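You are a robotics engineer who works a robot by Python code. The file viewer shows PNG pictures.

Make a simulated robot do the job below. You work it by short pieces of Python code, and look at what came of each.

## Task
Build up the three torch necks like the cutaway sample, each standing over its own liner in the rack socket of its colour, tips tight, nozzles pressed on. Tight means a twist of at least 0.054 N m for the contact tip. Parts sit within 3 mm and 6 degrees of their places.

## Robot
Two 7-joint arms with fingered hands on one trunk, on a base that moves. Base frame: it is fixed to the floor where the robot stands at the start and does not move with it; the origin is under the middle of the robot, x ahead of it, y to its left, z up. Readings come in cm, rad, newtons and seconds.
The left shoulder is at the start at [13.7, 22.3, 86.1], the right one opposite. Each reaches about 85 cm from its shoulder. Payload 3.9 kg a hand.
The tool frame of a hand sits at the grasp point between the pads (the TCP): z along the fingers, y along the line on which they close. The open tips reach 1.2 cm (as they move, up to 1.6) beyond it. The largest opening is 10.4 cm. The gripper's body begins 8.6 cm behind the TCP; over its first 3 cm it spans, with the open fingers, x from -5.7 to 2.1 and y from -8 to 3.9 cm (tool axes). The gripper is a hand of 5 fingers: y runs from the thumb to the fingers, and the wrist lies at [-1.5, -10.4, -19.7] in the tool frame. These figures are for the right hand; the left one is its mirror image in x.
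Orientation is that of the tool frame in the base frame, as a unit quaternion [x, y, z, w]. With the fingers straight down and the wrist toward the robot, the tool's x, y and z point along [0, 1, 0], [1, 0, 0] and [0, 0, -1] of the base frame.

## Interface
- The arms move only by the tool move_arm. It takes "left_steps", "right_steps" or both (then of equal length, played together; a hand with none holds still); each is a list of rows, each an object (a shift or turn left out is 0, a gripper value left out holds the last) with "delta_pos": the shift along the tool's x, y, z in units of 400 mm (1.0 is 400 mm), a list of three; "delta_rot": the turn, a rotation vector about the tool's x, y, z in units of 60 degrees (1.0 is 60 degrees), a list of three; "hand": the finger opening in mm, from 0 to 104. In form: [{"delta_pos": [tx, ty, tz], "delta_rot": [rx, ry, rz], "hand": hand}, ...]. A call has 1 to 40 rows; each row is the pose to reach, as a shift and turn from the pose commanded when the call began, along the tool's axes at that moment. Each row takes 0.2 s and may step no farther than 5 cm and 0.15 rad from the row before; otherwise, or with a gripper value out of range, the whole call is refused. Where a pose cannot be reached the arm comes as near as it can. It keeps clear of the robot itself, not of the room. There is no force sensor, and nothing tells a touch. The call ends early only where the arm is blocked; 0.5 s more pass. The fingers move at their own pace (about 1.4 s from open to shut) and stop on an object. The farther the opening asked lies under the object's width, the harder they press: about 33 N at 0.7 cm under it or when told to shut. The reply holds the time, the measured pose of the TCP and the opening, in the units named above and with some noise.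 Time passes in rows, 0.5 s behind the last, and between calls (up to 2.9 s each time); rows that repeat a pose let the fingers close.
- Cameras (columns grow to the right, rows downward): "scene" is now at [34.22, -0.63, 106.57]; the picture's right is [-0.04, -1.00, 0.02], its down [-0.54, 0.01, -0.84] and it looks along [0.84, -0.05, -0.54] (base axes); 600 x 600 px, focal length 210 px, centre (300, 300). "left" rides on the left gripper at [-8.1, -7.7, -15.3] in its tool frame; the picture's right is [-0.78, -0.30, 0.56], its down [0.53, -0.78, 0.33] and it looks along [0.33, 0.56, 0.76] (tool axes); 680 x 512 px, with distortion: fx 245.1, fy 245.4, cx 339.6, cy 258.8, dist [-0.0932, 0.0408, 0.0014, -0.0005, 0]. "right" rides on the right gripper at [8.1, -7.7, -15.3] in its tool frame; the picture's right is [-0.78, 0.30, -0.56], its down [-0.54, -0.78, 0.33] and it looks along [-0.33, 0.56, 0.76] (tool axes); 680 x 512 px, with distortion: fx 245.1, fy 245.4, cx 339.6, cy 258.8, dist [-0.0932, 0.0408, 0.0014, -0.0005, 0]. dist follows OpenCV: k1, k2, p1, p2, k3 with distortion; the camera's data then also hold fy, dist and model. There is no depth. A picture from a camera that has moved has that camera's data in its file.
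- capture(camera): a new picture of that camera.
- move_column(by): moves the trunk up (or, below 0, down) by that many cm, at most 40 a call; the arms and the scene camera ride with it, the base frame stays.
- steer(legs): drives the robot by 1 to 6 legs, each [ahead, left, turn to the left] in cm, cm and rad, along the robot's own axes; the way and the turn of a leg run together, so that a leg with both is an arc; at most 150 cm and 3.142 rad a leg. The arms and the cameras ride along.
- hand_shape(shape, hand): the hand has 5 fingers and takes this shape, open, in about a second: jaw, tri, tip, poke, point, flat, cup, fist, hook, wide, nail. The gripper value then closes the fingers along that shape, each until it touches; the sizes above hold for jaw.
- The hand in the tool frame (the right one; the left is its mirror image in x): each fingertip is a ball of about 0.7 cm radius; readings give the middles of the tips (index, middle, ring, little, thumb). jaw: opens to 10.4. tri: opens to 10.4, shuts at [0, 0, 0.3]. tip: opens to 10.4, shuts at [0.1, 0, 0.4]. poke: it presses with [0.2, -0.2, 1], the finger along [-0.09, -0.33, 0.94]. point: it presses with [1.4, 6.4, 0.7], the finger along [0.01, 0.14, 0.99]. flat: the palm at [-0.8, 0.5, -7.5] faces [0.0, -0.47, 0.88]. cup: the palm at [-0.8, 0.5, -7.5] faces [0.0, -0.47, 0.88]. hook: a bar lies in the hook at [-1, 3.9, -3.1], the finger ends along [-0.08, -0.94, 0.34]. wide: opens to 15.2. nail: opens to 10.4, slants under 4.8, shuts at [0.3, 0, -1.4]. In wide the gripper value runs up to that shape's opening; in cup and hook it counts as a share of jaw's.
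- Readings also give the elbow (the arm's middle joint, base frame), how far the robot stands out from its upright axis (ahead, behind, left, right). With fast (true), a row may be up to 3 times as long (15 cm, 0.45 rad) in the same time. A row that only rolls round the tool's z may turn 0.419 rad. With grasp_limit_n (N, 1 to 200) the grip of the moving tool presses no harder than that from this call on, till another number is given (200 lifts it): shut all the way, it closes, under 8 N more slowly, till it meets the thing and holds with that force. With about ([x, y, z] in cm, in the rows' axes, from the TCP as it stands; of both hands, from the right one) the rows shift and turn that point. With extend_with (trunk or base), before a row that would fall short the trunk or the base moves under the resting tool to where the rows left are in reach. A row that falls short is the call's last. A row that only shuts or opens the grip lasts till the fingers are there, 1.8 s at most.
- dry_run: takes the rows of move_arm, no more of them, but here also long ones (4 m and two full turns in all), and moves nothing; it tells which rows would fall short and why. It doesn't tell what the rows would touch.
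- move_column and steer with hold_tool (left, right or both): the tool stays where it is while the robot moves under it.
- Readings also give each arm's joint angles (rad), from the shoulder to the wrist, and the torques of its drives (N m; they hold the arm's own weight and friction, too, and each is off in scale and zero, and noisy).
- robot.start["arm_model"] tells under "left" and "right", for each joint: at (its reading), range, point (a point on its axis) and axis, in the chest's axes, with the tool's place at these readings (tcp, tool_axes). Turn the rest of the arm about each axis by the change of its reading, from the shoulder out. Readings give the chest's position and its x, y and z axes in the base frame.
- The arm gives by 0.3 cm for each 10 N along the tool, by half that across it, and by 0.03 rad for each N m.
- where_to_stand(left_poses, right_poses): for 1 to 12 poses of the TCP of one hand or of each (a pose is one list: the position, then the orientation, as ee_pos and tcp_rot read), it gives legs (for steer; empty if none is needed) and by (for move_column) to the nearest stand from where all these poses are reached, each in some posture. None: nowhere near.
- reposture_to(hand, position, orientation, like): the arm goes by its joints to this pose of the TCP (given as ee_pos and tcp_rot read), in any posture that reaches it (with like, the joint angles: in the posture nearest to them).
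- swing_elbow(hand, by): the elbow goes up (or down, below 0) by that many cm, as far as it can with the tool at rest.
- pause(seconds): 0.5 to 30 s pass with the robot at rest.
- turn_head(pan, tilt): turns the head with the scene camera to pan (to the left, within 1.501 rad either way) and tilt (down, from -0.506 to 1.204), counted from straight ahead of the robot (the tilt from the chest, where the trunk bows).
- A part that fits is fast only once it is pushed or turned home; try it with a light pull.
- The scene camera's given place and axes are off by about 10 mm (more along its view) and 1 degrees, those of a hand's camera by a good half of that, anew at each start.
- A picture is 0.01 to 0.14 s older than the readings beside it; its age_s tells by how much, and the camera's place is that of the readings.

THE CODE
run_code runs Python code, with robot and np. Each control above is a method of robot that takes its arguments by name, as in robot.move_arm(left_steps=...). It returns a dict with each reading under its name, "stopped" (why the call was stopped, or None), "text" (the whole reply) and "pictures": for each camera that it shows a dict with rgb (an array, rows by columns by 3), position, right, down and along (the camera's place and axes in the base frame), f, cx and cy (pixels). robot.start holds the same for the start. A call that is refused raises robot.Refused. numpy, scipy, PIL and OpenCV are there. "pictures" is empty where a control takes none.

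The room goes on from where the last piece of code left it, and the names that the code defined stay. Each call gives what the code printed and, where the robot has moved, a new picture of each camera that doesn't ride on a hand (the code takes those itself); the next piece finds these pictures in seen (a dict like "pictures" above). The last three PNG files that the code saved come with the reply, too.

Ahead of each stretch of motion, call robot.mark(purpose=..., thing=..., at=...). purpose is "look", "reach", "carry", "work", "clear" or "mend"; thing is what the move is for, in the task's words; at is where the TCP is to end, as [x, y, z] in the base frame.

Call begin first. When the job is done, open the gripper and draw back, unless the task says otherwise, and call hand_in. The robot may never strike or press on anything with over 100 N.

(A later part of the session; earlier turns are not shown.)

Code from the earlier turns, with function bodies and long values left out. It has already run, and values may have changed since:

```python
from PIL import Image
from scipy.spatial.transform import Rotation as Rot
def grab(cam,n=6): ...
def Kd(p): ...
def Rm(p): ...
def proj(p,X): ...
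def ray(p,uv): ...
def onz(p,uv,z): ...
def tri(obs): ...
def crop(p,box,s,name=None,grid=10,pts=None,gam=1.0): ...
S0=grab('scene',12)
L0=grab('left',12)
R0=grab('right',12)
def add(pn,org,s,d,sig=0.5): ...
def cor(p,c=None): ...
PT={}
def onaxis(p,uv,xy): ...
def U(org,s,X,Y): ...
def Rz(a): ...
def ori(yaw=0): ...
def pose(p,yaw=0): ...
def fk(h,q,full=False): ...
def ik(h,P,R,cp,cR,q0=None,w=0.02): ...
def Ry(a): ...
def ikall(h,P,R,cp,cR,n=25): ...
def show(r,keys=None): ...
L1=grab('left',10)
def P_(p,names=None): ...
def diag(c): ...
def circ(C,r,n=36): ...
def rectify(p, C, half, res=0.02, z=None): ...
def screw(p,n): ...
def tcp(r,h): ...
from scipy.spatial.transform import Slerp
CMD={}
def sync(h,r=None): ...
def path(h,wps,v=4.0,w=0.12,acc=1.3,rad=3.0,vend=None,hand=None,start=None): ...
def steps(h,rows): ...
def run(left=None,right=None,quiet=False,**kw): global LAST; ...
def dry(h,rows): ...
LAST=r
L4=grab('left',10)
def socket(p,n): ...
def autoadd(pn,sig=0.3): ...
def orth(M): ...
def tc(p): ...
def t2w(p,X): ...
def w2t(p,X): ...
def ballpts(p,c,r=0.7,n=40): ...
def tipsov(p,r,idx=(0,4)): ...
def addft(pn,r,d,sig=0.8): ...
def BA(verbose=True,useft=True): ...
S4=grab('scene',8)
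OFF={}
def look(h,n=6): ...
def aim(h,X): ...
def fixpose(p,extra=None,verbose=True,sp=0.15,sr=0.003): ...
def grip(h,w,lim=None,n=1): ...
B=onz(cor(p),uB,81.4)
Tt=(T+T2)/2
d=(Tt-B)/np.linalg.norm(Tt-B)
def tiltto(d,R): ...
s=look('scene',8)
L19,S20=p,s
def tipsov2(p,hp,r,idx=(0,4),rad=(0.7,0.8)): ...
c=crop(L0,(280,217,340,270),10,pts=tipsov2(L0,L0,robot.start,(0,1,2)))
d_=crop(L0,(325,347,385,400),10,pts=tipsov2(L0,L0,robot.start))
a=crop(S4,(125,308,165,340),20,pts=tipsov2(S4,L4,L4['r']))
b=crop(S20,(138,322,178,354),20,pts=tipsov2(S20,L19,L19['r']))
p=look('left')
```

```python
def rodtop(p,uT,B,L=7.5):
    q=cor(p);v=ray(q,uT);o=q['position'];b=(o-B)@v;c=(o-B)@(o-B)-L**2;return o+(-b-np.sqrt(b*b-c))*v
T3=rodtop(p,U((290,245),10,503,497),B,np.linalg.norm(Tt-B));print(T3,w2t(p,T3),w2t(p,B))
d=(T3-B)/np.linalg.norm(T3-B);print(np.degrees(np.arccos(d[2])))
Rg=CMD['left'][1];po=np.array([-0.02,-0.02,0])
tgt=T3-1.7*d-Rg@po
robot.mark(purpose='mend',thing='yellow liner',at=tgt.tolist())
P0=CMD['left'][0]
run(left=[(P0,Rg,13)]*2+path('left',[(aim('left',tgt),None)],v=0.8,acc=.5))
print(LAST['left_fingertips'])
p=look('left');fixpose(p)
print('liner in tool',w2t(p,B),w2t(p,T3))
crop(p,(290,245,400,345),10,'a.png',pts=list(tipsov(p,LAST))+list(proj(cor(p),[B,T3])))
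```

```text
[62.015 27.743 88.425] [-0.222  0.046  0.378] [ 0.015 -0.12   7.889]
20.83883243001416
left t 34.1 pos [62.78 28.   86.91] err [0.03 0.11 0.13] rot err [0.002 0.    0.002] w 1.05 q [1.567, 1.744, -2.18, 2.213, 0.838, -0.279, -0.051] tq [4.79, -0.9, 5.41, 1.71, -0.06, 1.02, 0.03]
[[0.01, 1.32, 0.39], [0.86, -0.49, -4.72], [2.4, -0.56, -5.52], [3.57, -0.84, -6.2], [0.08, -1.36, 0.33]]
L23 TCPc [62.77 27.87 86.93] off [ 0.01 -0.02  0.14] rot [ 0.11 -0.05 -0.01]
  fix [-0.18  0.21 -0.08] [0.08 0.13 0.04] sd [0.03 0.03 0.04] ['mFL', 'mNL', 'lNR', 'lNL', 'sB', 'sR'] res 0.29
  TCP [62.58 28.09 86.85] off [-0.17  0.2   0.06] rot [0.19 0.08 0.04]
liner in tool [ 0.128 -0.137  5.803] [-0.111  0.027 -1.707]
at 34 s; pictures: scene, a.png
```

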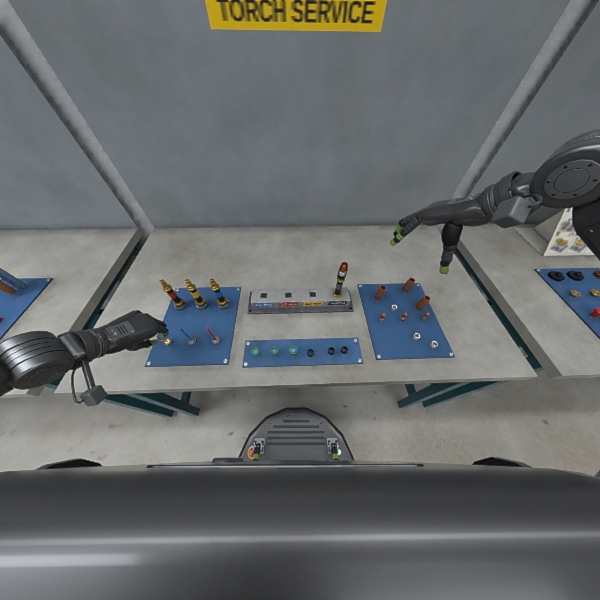

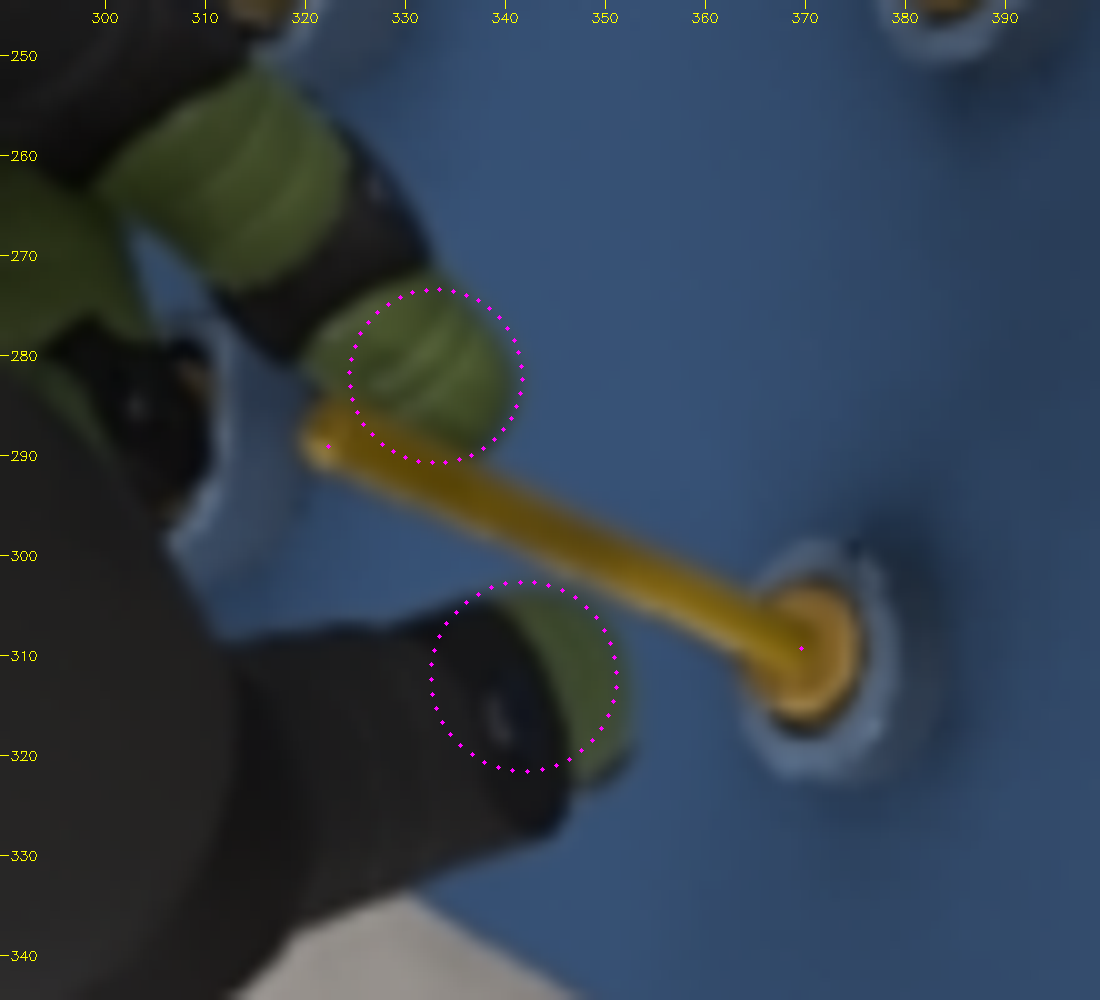

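```python
grip('left',2,5)
p=look('left');fixpose(p)
crop(p,(290,245,400,345),10,'a.png',pts=list(tipsov(p,LAST))+list(proj(cor(p),[B,T3])))
```

```text
left t 35.0 pos [62.77 28.01 86.94] err [0.02 0.12 0.16] rot err [0.002 0.    0.002] w 0.01 q [1.569, 1.744, -2.18, 2.213, 0.838, -0.279, -0.052] tq [4.11, -1.0, 5.48, 1.63, -0.02, 1.06, 0.03]
  tips [-0.19, 0.76, 0.41] [0.87, -0.39, -4.87] [0.0, -0.73, 0.39]
L24 TCPc [62.75 27.88 86.96] off [ 0.   -0.01  0.18] rot [ 0.14 -0.09 -0.01]
  fix [-0.18  0.21 -0.09] [0.07 0.11 0.03] sd [0.03 0.03 0.04] ['mFL', 'mNL', 'lNR', 'lNL', 'sB', 'sR'] res 0.19
  TCP [62.58 28.09 86.87] off [-0.18  0.2   0.08] rot [0.21 0.02 0.02]
at 35 s; pictures: scene, a.png
```

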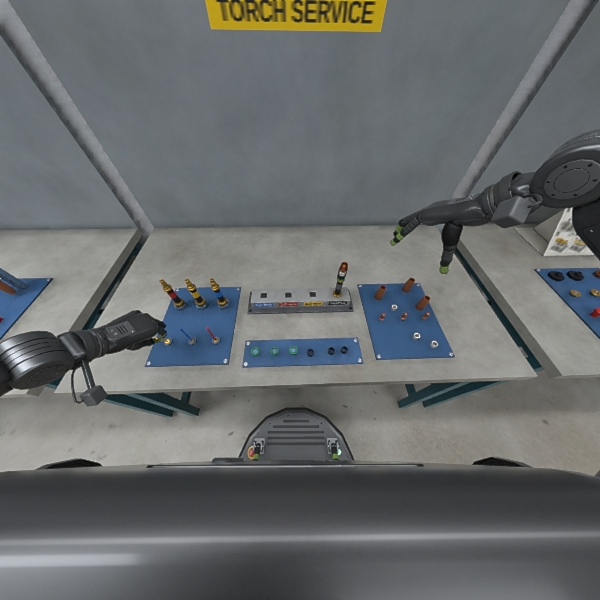

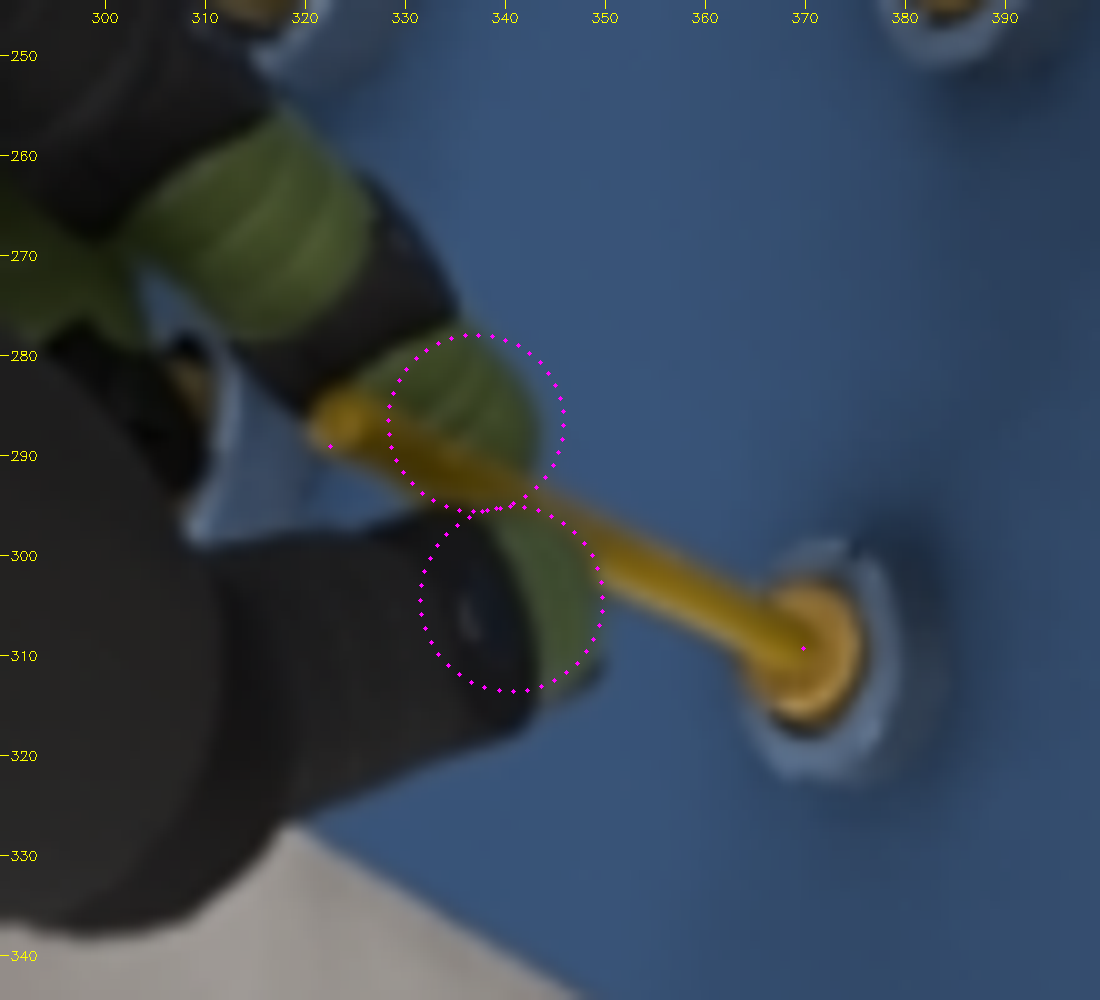

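```python
def pivot(h,C,Rt,n):
    """rows that turn the commanded pose about the (true) point C to orientation Rt"""
    P0,R0_=CMD[h];C=np.array(C)-OFF[h];rv=Rot.from_matrix(Rt@R0_.T).as_rotvec()
    out=[]
    for k in range(1,n+1):
        a=0.5-0.5*np.cos(np.pi*k/n);Q=Rot.from_rotvec(rv*a).as_matrix();out.append((C+Q@(P0-C),Q@R0_,None))
    return out
F=np.array([64.41,29.21,80.9])
Rmid=Slerp([0,1],Rot.from_matrix([CMD['left'][1],ori(-45)]))(0.45).as_matrix()
run(left=pivot('left',F,Rmid,5))
print(LAST['left_fingertips'])
p=look('left');fixpose(p)
crop(p,(290,245,400,345),10,'a.png',pts=list(tipsov(p,LAST))+list(proj(cor(p),[B,T3])))
```

```text
left t 36.4 pos [63.54 28.34 87.21] err [-0.06  0.05  0.17] rot err [ 0.002 -0.001 -0.002] w 0.01 q [1.466, 1.681, -1.995, 2.122, 1.398, -0.384, -0.438] tq [5.8, 0.38, 6.22, 1.3, 0.1, 0.88, 0.02]
[[-0.19, 0.76, 0.41], [0.88, -0.33, -5.38], [2.54, -0.64, -6.18], [3.67, -0.66, -6.67], [0.0, -0.73, 0.39]]
L25 TCPc [63.65 28.43 87.24] off [0.05 0.15 0.2 ] rot [ 0.35  0.07 -0.04]
  fix [-0.26  0.02 -0.1 ] [-0.02  0.01  0.01] sd [0.03 0.03 0.05] ['mFL', 'mNL', 'lNR', 'lNL', 'sB', 'sR'] res 0.22
  TCP [63.39 28.45 87.14] off [-0.21  0.16  0.1 ] rot [ 0.33  0.08 -0.04]
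at 36 s; pictures: scene, a.png
```

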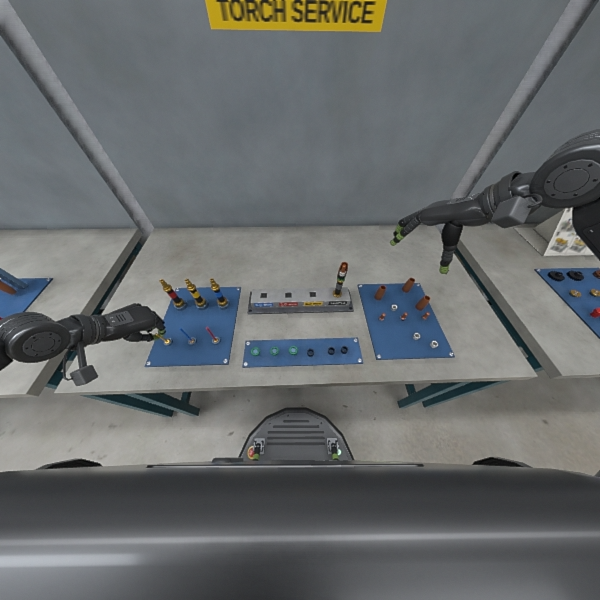

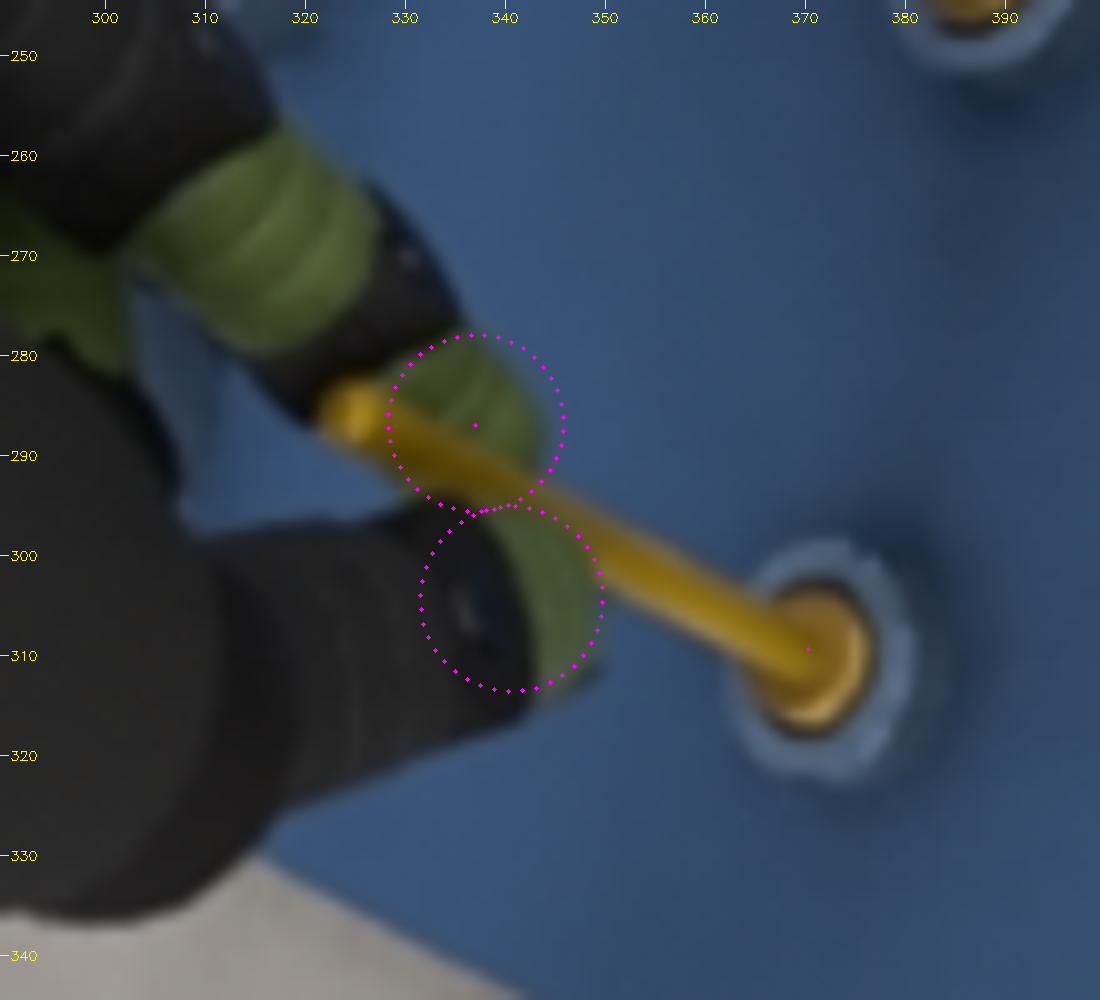

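```python
rows=pivot('left',F,ori(-45),6)
want=np.array([64.41,29.21,0])-ori(-45)@np.array([-0.25,0,0]);e=aim('left',want)-rows[-1][0];e[2]=0;print(e)
rows=[(P+e*(k+1)/len(rows),R,w) for k,(P,R,w) in enumerate(rows)]
run(left=rows)
print(LAST['left_fingertips'])
p=look('left');fixpose(p)
crop(p,(290,245,400,345),10,'a.png',pts=list(tipsov(p,LAST))+list(proj(cor(p),[PT['lbY'],PT['ltY']])))
s=look('scene',8);fixpose(s,sp=0.3,sr=0.004)
crop(s,(130,305,180,355),16,'b.png',pts=proj(cor(s),np.vstack([t2w(p,np.array(LAST['left_fingertips'])[[0,4]]),PT['lbY'],PT['ltY']])))
```

```text
[0.128 0.438 0.   ]
left t 37.9 pos [64.64 29.46 87.38] err [-0.15  0.24  0.22] rot err [-0.001 -0.003 -0.001] w 0.01 q [1.494, 1.595, -1.944, 1.955, 1.822, -0.571, -0.691] tq [7.5, 0.07, 6.71, 0.81, 0.37, 0.68, -0.07]
[[-0.19, 0.76, 0.41], [0.88, -0.33, -5.38], [2.54, -0.64, -6.18], [3.67, -0.66, -6.67], [0.0, -0.73, 0.39]]
L26 TCPc [64.83 29.43 87.29] off [0.04 0.2  0.13] rot [-0.09 -0.03 -0.06]
  fix [-0.15  0.04 -0.01] [-0.01  0.04 -0.03] sd [0.03 0.02 0.05] ['mFL', 'mNL', 'lNR', 'lNL', 'sB', 'sR', 'sY'] res 0.14
  TCP [64.68 29.47 87.29] off [-0.11  0.24  0.13] rot [-0.1   0.01 -0.09]
  fix [ 0.06 -0.08 -0.  ] [ 0.01 -0.03  0.03] sd [0.17 0.2  0.13] ['mNL', 'mNR', 'lFR', 'lNR', 'rNL', 'sB', 'sR', 'sY'] res 0.49
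at 38 s; pictures: scene, a.png, b.png
```

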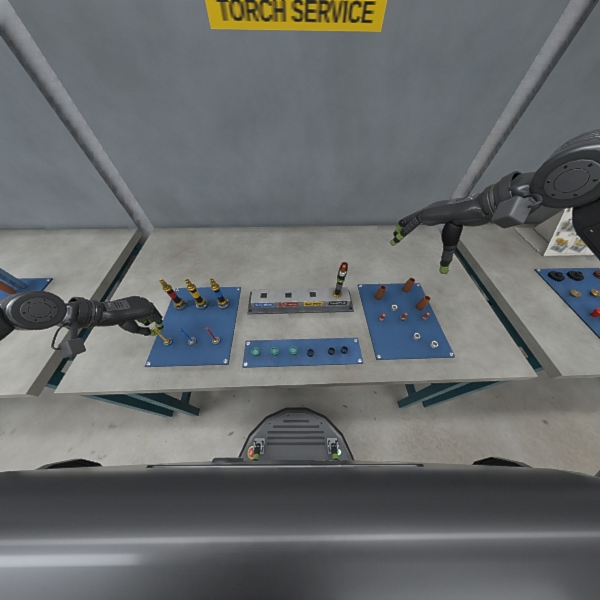

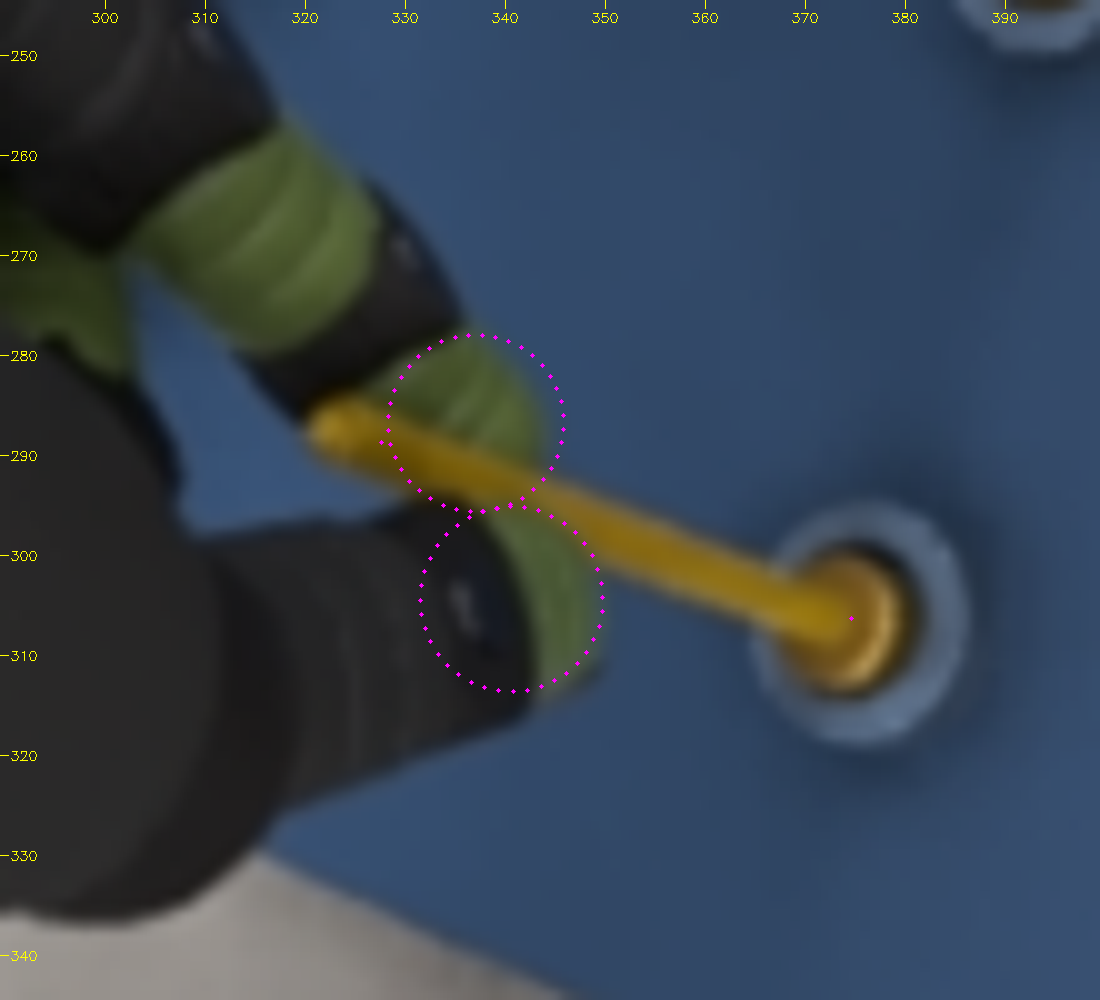

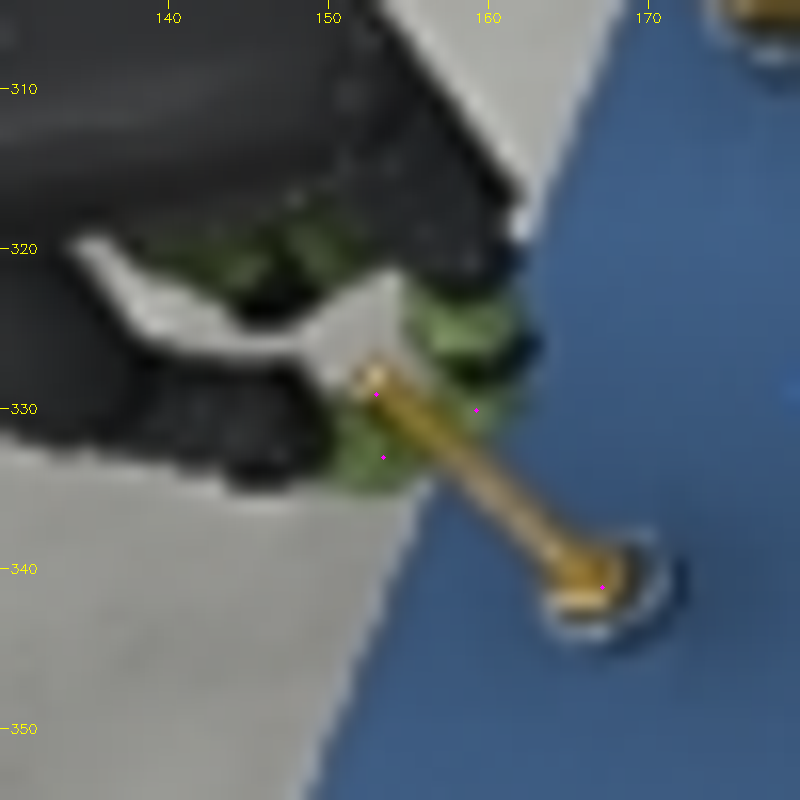

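```python
robot.mark(purpose='carry',thing='yellow liner',at=[80.1,-13.7,87.3])
run(left=path('left',[(CMD['left'][0]+[0,0,2.0],None)],v=0.8,acc=.5))
print(LAST['left_fingertips'])
p=look('left');fixpose(p)
crop(p,(290,245,400,345),10,'a.png',pts=list(tipsov(p,LAST))+list(proj(cor(p),[PT['lbY'],PT['ltY']])))
```

```text
left t 39.0 pos [64.89 29.44 89.48] err [0.1  0.22 0.32] rot err [ 0.001 -0.002  0.   ] w 0.01 q [1.517, 1.62, -1.901, 1.981, 1.81, -0.632, -0.656] tq [6.93, 0.44, 6.71, 0.74, 0.35, 0.67, -0.01]
[[-0.19, 0.76, 0.41], [0.88, -0.33, -5.38], [2.54, -0.64, -6.18], [3.67, -0.66, -6.67], [0.0, -0.73, 0.39]]
L28 TCPc [64.93 29.27 89.23] off [0.14 0.04 0.07] rot [-0.07 -0.15 -0.08]
  fix [-0.19  0.15  0.03] [0.01 0.08 0.  ] sd [0.03 0.03 0.05] ['mFL', 'mNL', 'lNR', 'lNL', 'sB', 'sR', 'sY'] res 0.21
  TCP [64.75 29.42 89.26] off [-0.05  0.2   0.1 ] rot [-0.06 -0.07 -0.07]
at 39 s; pictures: scene, a.png
```

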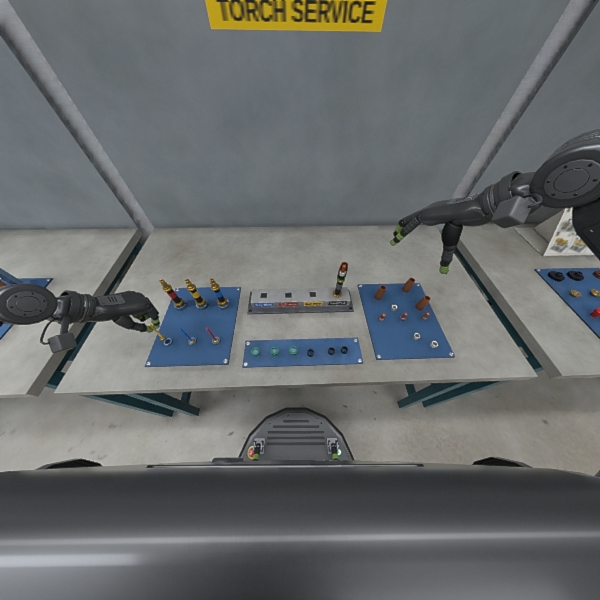

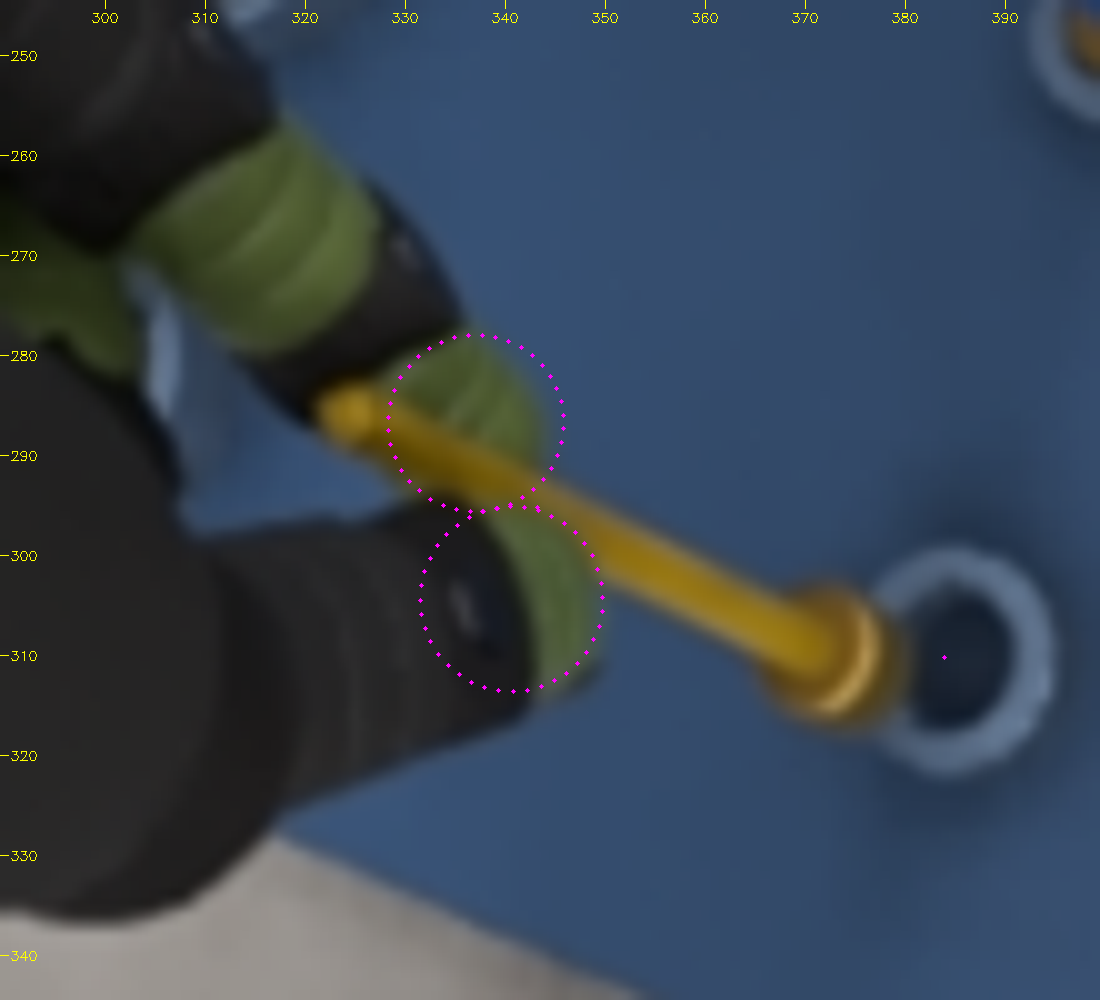

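```python
P0=CMD['left'][0]
hov=np.array([80.14,-13.68,92.2])
rl=path('left',[(P0+[0.5,-1,8.5],None),((70,16,98.5),None),((79.3,-10.5,96),None),(aim('left',hov),None)],v=3.5,acc=0.8,rad=3)
rr=path('right',[((76,-32,91),40)],v=2.0,acc=.6,hand=40)
print(len(rl),len(rr),dry('left',rl),dry('right',rr))
robot.mark(purpose='carry',thing='yellow liner',at=hov.tolist())
run(left=rl,right=rr)
p=look('left');fixpose(p);q=look('right');fixpose(q);PL,PR=p,q
crop(p,(290,245,420,345),9,'a.png',pts=list(proj(cor(p),[PT['sY']])))
crop(q,(0,0,680,512),2,'b.png',pts=P_(q),grid=20)
```

```text
20 12 every row is in reach
left fingertips at the last pose, as now bent (base frame): [[80.7, -14.3, 91.8], [80.6, -12.8, 97.6], [81.6, -11.5, 98.4], [82.3, -10.6, 98.9], [79.7, -13.2, 91.9]] every row is in reach
right fingertips at the last pose, as now bent (base frame): [[80.1, -27.8, 90.7], [81.2, -29.0, 90.6], [82.3, -30.4, 91.0], [83.1, -31.6, 92.9], [71.5, -35.8, 90.8]]
left t 44.1 pos [ 80.39 -13.81  92.2 ] err [0.2  0.07 0.1 ] rot err [ 0.003  0.003 -0.001] w 0.01 q [1.524, 0.325, -1.758, 1.59, 1.107, -0.82, 0.681] tq [18.4, -0.68, 7.61, -0.29, -0.13, 0.75, -0.08]
right t 44.1 pos [ 76.01 -31.98  91.07] err [0.01 0.02 0.07] rot err [-0.002  0.001 -0.003] w 3.86 q [0.77, 1.042, -0.859, 1.929, 1.176, -1.026, 0.038] tq [11.83, 6.05, 6.73, 3.47, -0.11, 0.74, -0.1]
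L29 TCPc [ 80.26 -13.79  92.11] off [0.08 0.08 0.01] rot [ 0.17  0.11 -0.06]
  fix [-0.02  0.1  -0.04] [ 0.03  0.06 -0.17] sd [0.03 0.04 0.03] ['mFR', 'rFL', 'sB', 'sR'] res 0.14
  TCP [ 80.24 -13.69  92.07] off [ 0.05  0.19 -0.03] rot [ 0.2   0.18 -0.24]
R30 TCPc [ 76.01 -31.9   91.  ] off [0.01 0.1  0.  ] rot [-0.1   0.1  -0.17]
  fix [0.03 0.02 0.02] [-0.04  0.02 -0.01] sd [0.03 0.02 0.03] ['mFR', 'mNR', 'rFR', 'rNL', 'sB', 'sR'] res 0.34
  TCP [ 76.04 -31.88  91.03] off [0.04 0.12 0.03] rot [-0.15  0.11 -0.18]
at 44 s; pictures: scene, a.png, b.png
```

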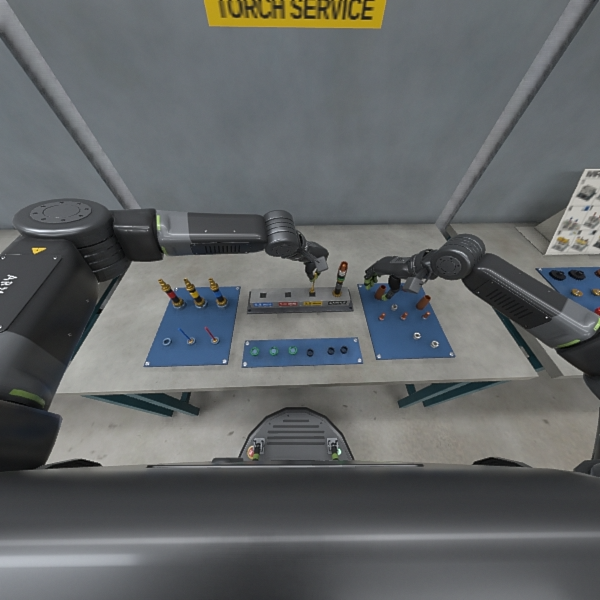

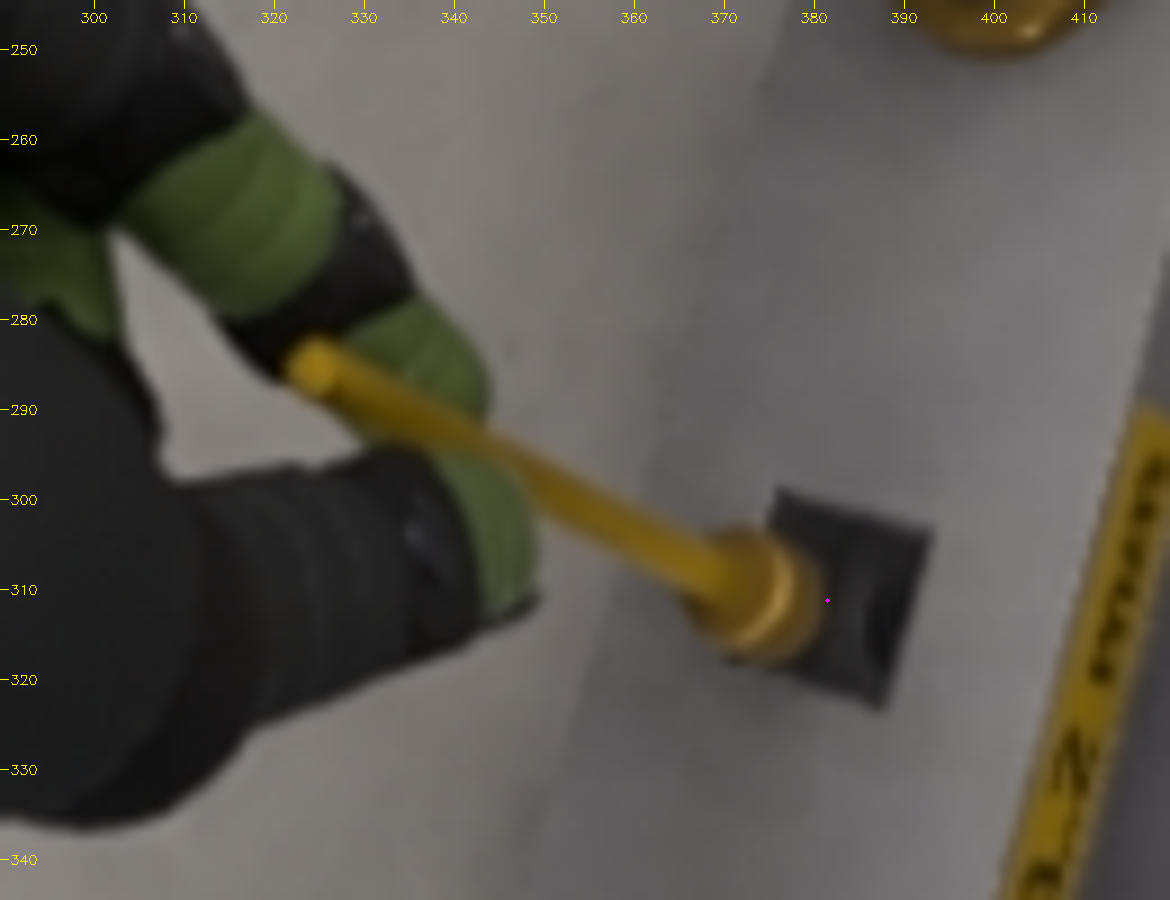

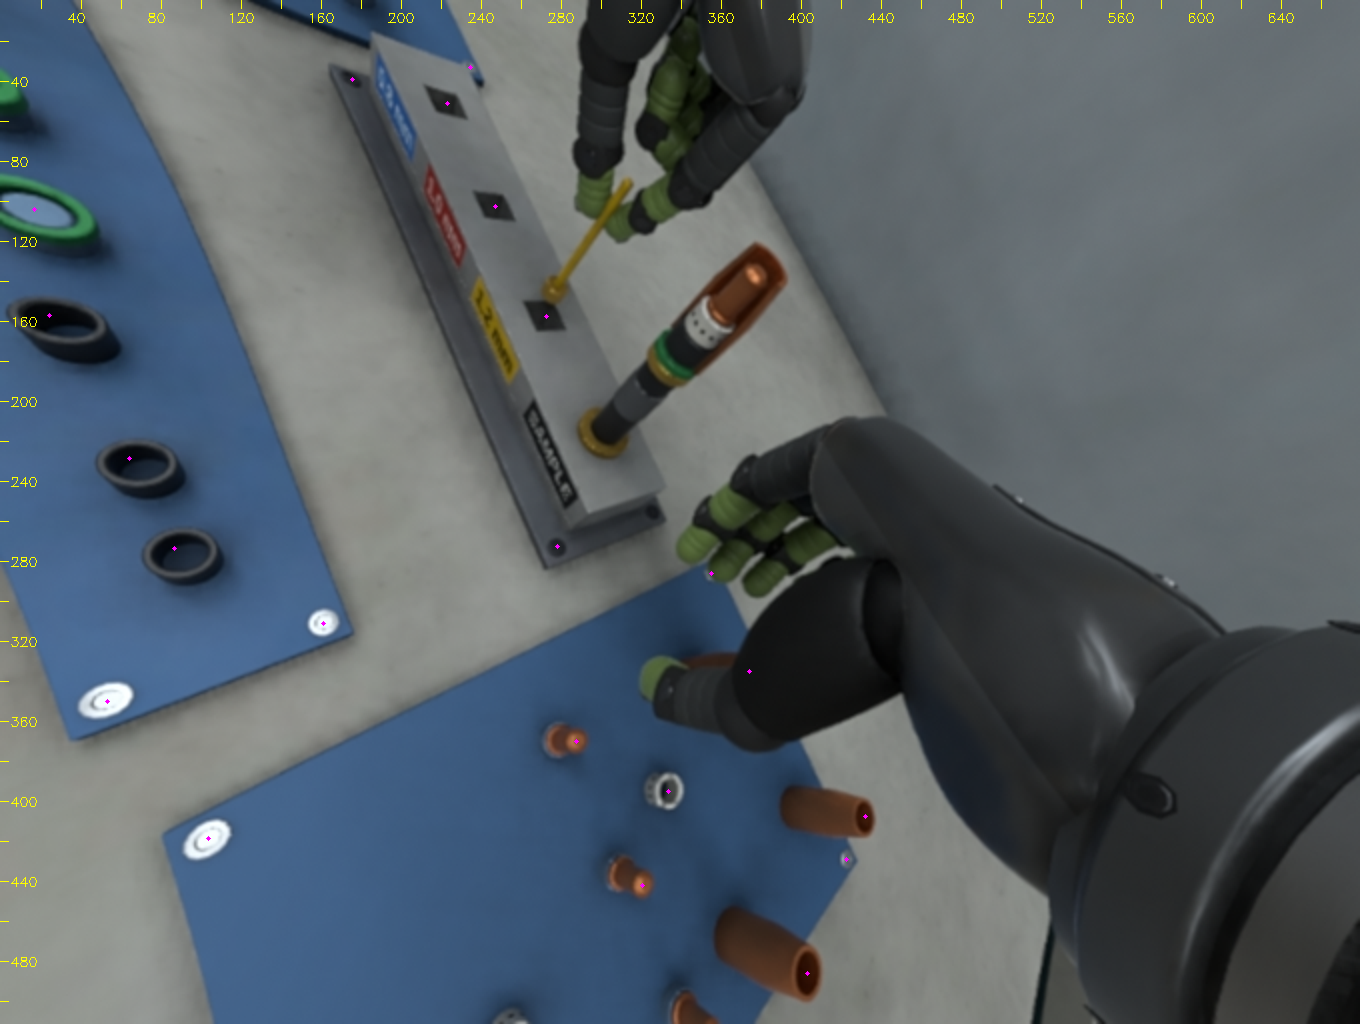

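```python
crop(PR,(250,75,345,175),11,'a.png',pts=tipsov2(PR,PL,LAST))
```

```text
at 44 s; pictures: a.png
```

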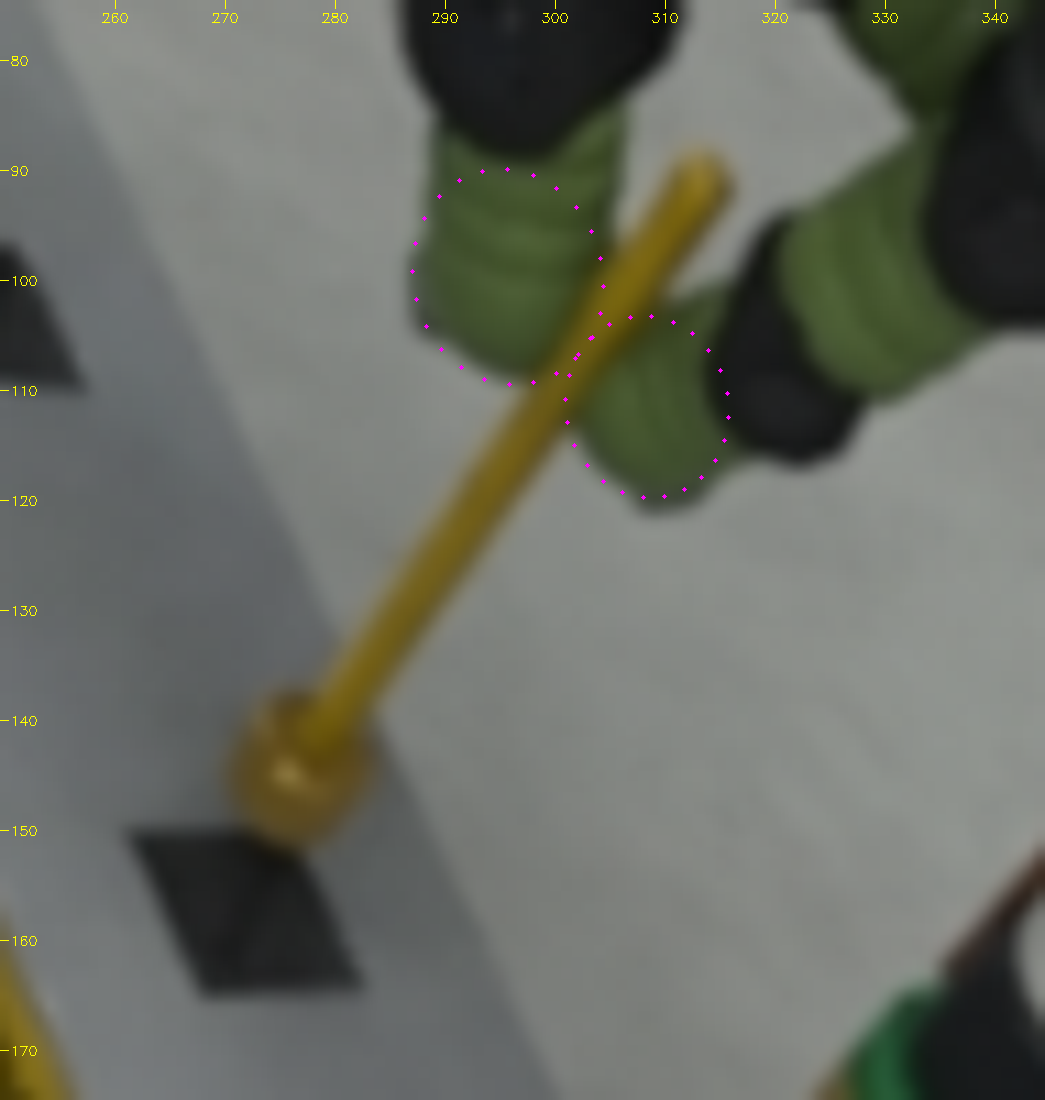

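```python
def T2c(a,b): 
    X,res=tri([(cor(PL),a),(cor(PR),b)]);print(X.round(2),'res',[r.tolist() for r in res],'in left tool',w2t(PL,X).round(2));return X
Fc=T2c(U((290,245),9,753,594),U((250,75),11,301,770))
Tp=T2c(U((290,245),9,316,368),U((250,75),11,700,181))
ax=(Tp-Fc)/np.linalg.norm(Tp-Fc);print(np.linalg.norm(Tp-Fc),ax,np.degrees(np.arccos(ax[2])),Fc-PT['sY'])
# recess from L1
for nm,uv in (('sR',(748,787)),('sY',(1173,531))):
    print([ (z,(onz(cor(L1),U((370,200),8,*uv),z)-PT[nm]).round(2)) for z in (81.2,81.6,82.0)])
```

```text
[ 80.01 -13.49  85.91] res [[-0.0, -0.0], [-0.0, 0.0]] in left tool [-0.02 -0.28  6.16]
[ 80.16 -14.1   93.66] res [[0.3, 0.2], [0.3, -0.1]] in left tool [-0.34  0.23 -1.59]
7.773476308406334 [ 0.02  -0.079  0.997] 4.642403523260521 [-0.127  0.195  1.954]
[(81.2, array([ 0.04, -0.03, -2.76])), (81.6, array([-0.06, -0.04, -2.36])), (82.0, array([-0.15, -0.06, -1.96]))]
[(81.2, array([ 0.17, -0.1 , -2.76])), (81.6, array([ 0.07, -0.03, -2.36])), (82.0, array([-0.03,  0.04, -1.96]))]
at 44 s; pictures: none, as the robot has not moved
```

```python
def place(h,X,ax,Xt,dyaw=0):
    """commanded pose that takes the held point X (true, now) to Xt and the held axis ax to plumb"""
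    P0,R0_=CMD[h];a=np.cross(ax,[0,0,1.]);n=np.linalg.norm(a)
    Q=Rz(dyaw)@(Rot.from_rotvec(a/n*np.arcsin(n)).as_matrix() if n>1e-9 else np.eye(3))
    Ptrue=P0+OFF[h]
    return np.array(Xt)+Q@(Ptrue-X)-OFF[h],Q@R0_
S=PT['sY']
Pa,Ra=place('left',Fc,ax,[S[0],S[1],84.6]);Pb,_=place('left',Fc,ax,[S[0],S[1],82.45])
run(left=path('left',[(Pa,Ra),(Pb,None)],v=0.8,w=0.04,acc=.5,rad=0.6))
def both():
    global PL,PR
    PL=look('left');fixpose(PL);PR=look('right');fixpose(PR)
def boxat(p,X,w,h):
    u=proj(cor(p),X)[0];return (int(u[0]-w/2),int(u[1]-h/2),int(u[0]-w/2)+w,int(u[1]-h/2)+h)
def pair(X,pts=(),w=90,h=90,s=9,name='a.png',gam=1.0):
    global BL,BR,SC,WW
    BL=boxat(PL,X,w,h);BR=boxat(PR,X,w,h);SC=s;WW=w*s
    a=crop(PL,BL,s,pts=proj(cor(PL),pts) if len(pts) else None,gam=gam);b=crop(PR,BR,s,pts=proj(cor(PR),pts) if len(pts) else None,gam=gam)
    Image.fromarray(np.hstack([a,b])).save(name)
def click(a,b): return T2c(U(BL[:2],SC,*a),U(BR[:2],SC,b[0]-WW,b[1]))
def vline(S,z0,z1,n=9): return np.array([[S[0],S[1],z] for z in np.linspace(z0,z1,n)])
both();pair([S[0],S[1],86.3],vline(S,82.2,90.2))
```

```text
left t 45.7 pos [ 80.21 -13.43  88.65] err [0.02 0.16 0.01] rot err [ 0.005  0.004 -0.001] w 0.01 q [1.424, 0.37, -1.756, 1.593, 0.983, -0.709, 0.717] tq [18.06, -0.64, 7.57, 0.9, -0.29, 0.71, 0.01]
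L31 TCPc [ 80.12 -13.5   88.78] off [-0.07  0.09  0.14] rot [ 0.13  0.13 -0.08]
  fix [ 0.04  0.16 -0.11] [ 0.19  0.04 -0.17] sd [0.03 0.04 0.04] ['mFR', 'rFL', 'sR'] res 0.53
  TCP [ 80.16 -13.34  88.67] off [-0.03  0.25  0.03] rot [ 0.32  0.17 -0.25]
R32 TCPc [ 76.   -31.91  90.97] off [ 0.    0.09 -0.03] rot [-0.1   0.11 -0.17]
  fix [0.03 0.01 0.  ] [-0.01  0.05 -0.02] sd [0.03 0.02 0.03] ['mFR', 'mNR', 'rFR', 'rNL', 'sB', 'sR'] res 0.43
  TCP [ 76.04 -31.89  90.97] off [ 0.04  0.11 -0.03] rot [-0.11  0.15 -0.19]
at 46 s; pictures: scene, a.png
```

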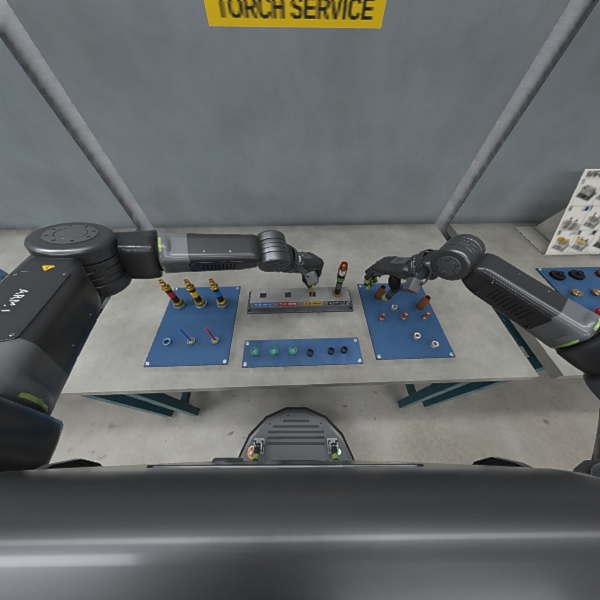

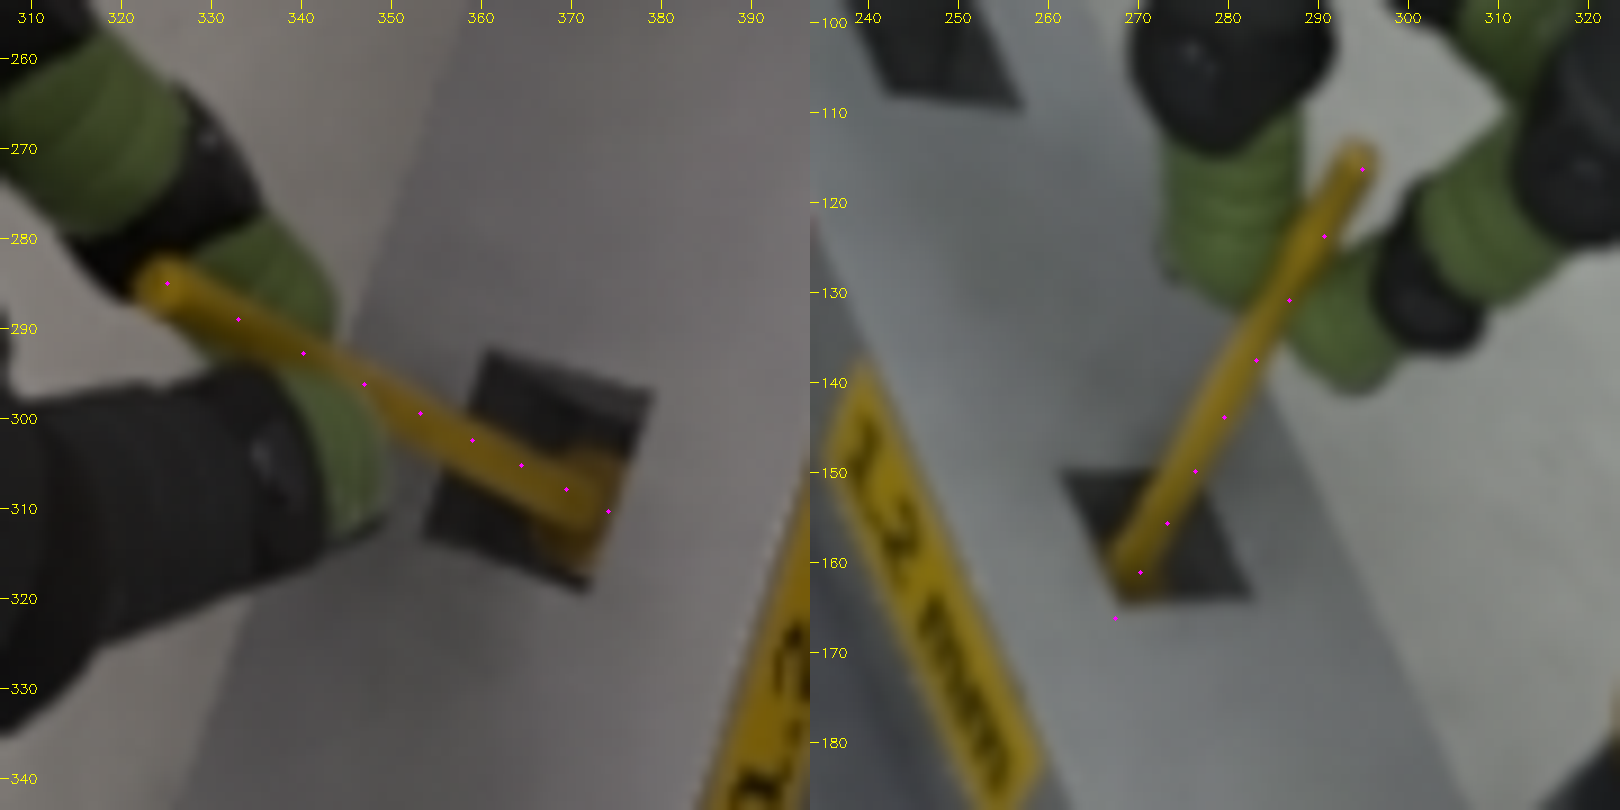

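```python
def rel(h,*ds,**kw):
    P=CMD[h][0];return path(h,[(P+np.array(d_),None) for d_ in ds],**{**dict(v=0.5,acc=.4,rad=0.3),**kw})
run(left=rel('left',(0.06,-0.07,-0.25),(0.06,-0.07,-1.2)))
both();pair([S[0],S[1],86.3],vline(S,81.0,89.0))
```

```text
left t 46.8 pos [ 80.22 -13.39  87.54] err [-0.03  0.27  0.1 ] rot err [0.005 0.004 0.001] w 0.01 q [1.398, 0.361, -1.761, 1.569, 0.965, -0.693, 0.714] tq [18.13, -1.54, 7.55, 0.64, -0.22, 0.86, -0.05]
L33 TCPc [ 80.36 -13.57  87.4 ] off [ 0.1   0.09 -0.04] rot [ 0.28  0.27 -0.06]
  fix [-0.04  0.21 -0.01] [ 0.1   0.03 -0.1 ] sd [0.03 0.03 0.04] ['mFR', 'rFL', 'sR'] res 0.14
  TCP [ 80.32 -13.35  87.39] off [ 0.06  0.3  -0.05] rot [ 0.38  0.3  -0.16]
R34 TCPc [ 76.   -31.9   90.97] off [ 0.    0.1  -0.03] rot [-0.1   0.1  -0.16]
  fix [0.03 0.02 0.01] [-0.01  0.04 -0.02] sd [0.03 0.02 0.03] ['mFR', 'mNR', 'rFR', 'rNL', 'sB', 'sR'] res 0.42
  TCP [ 76.03 -31.88  90.98] off [ 0.03  0.12 -0.02] rot [-0.11  0.14 -0.18]
at 47 s; pictures: scene, a.png
```

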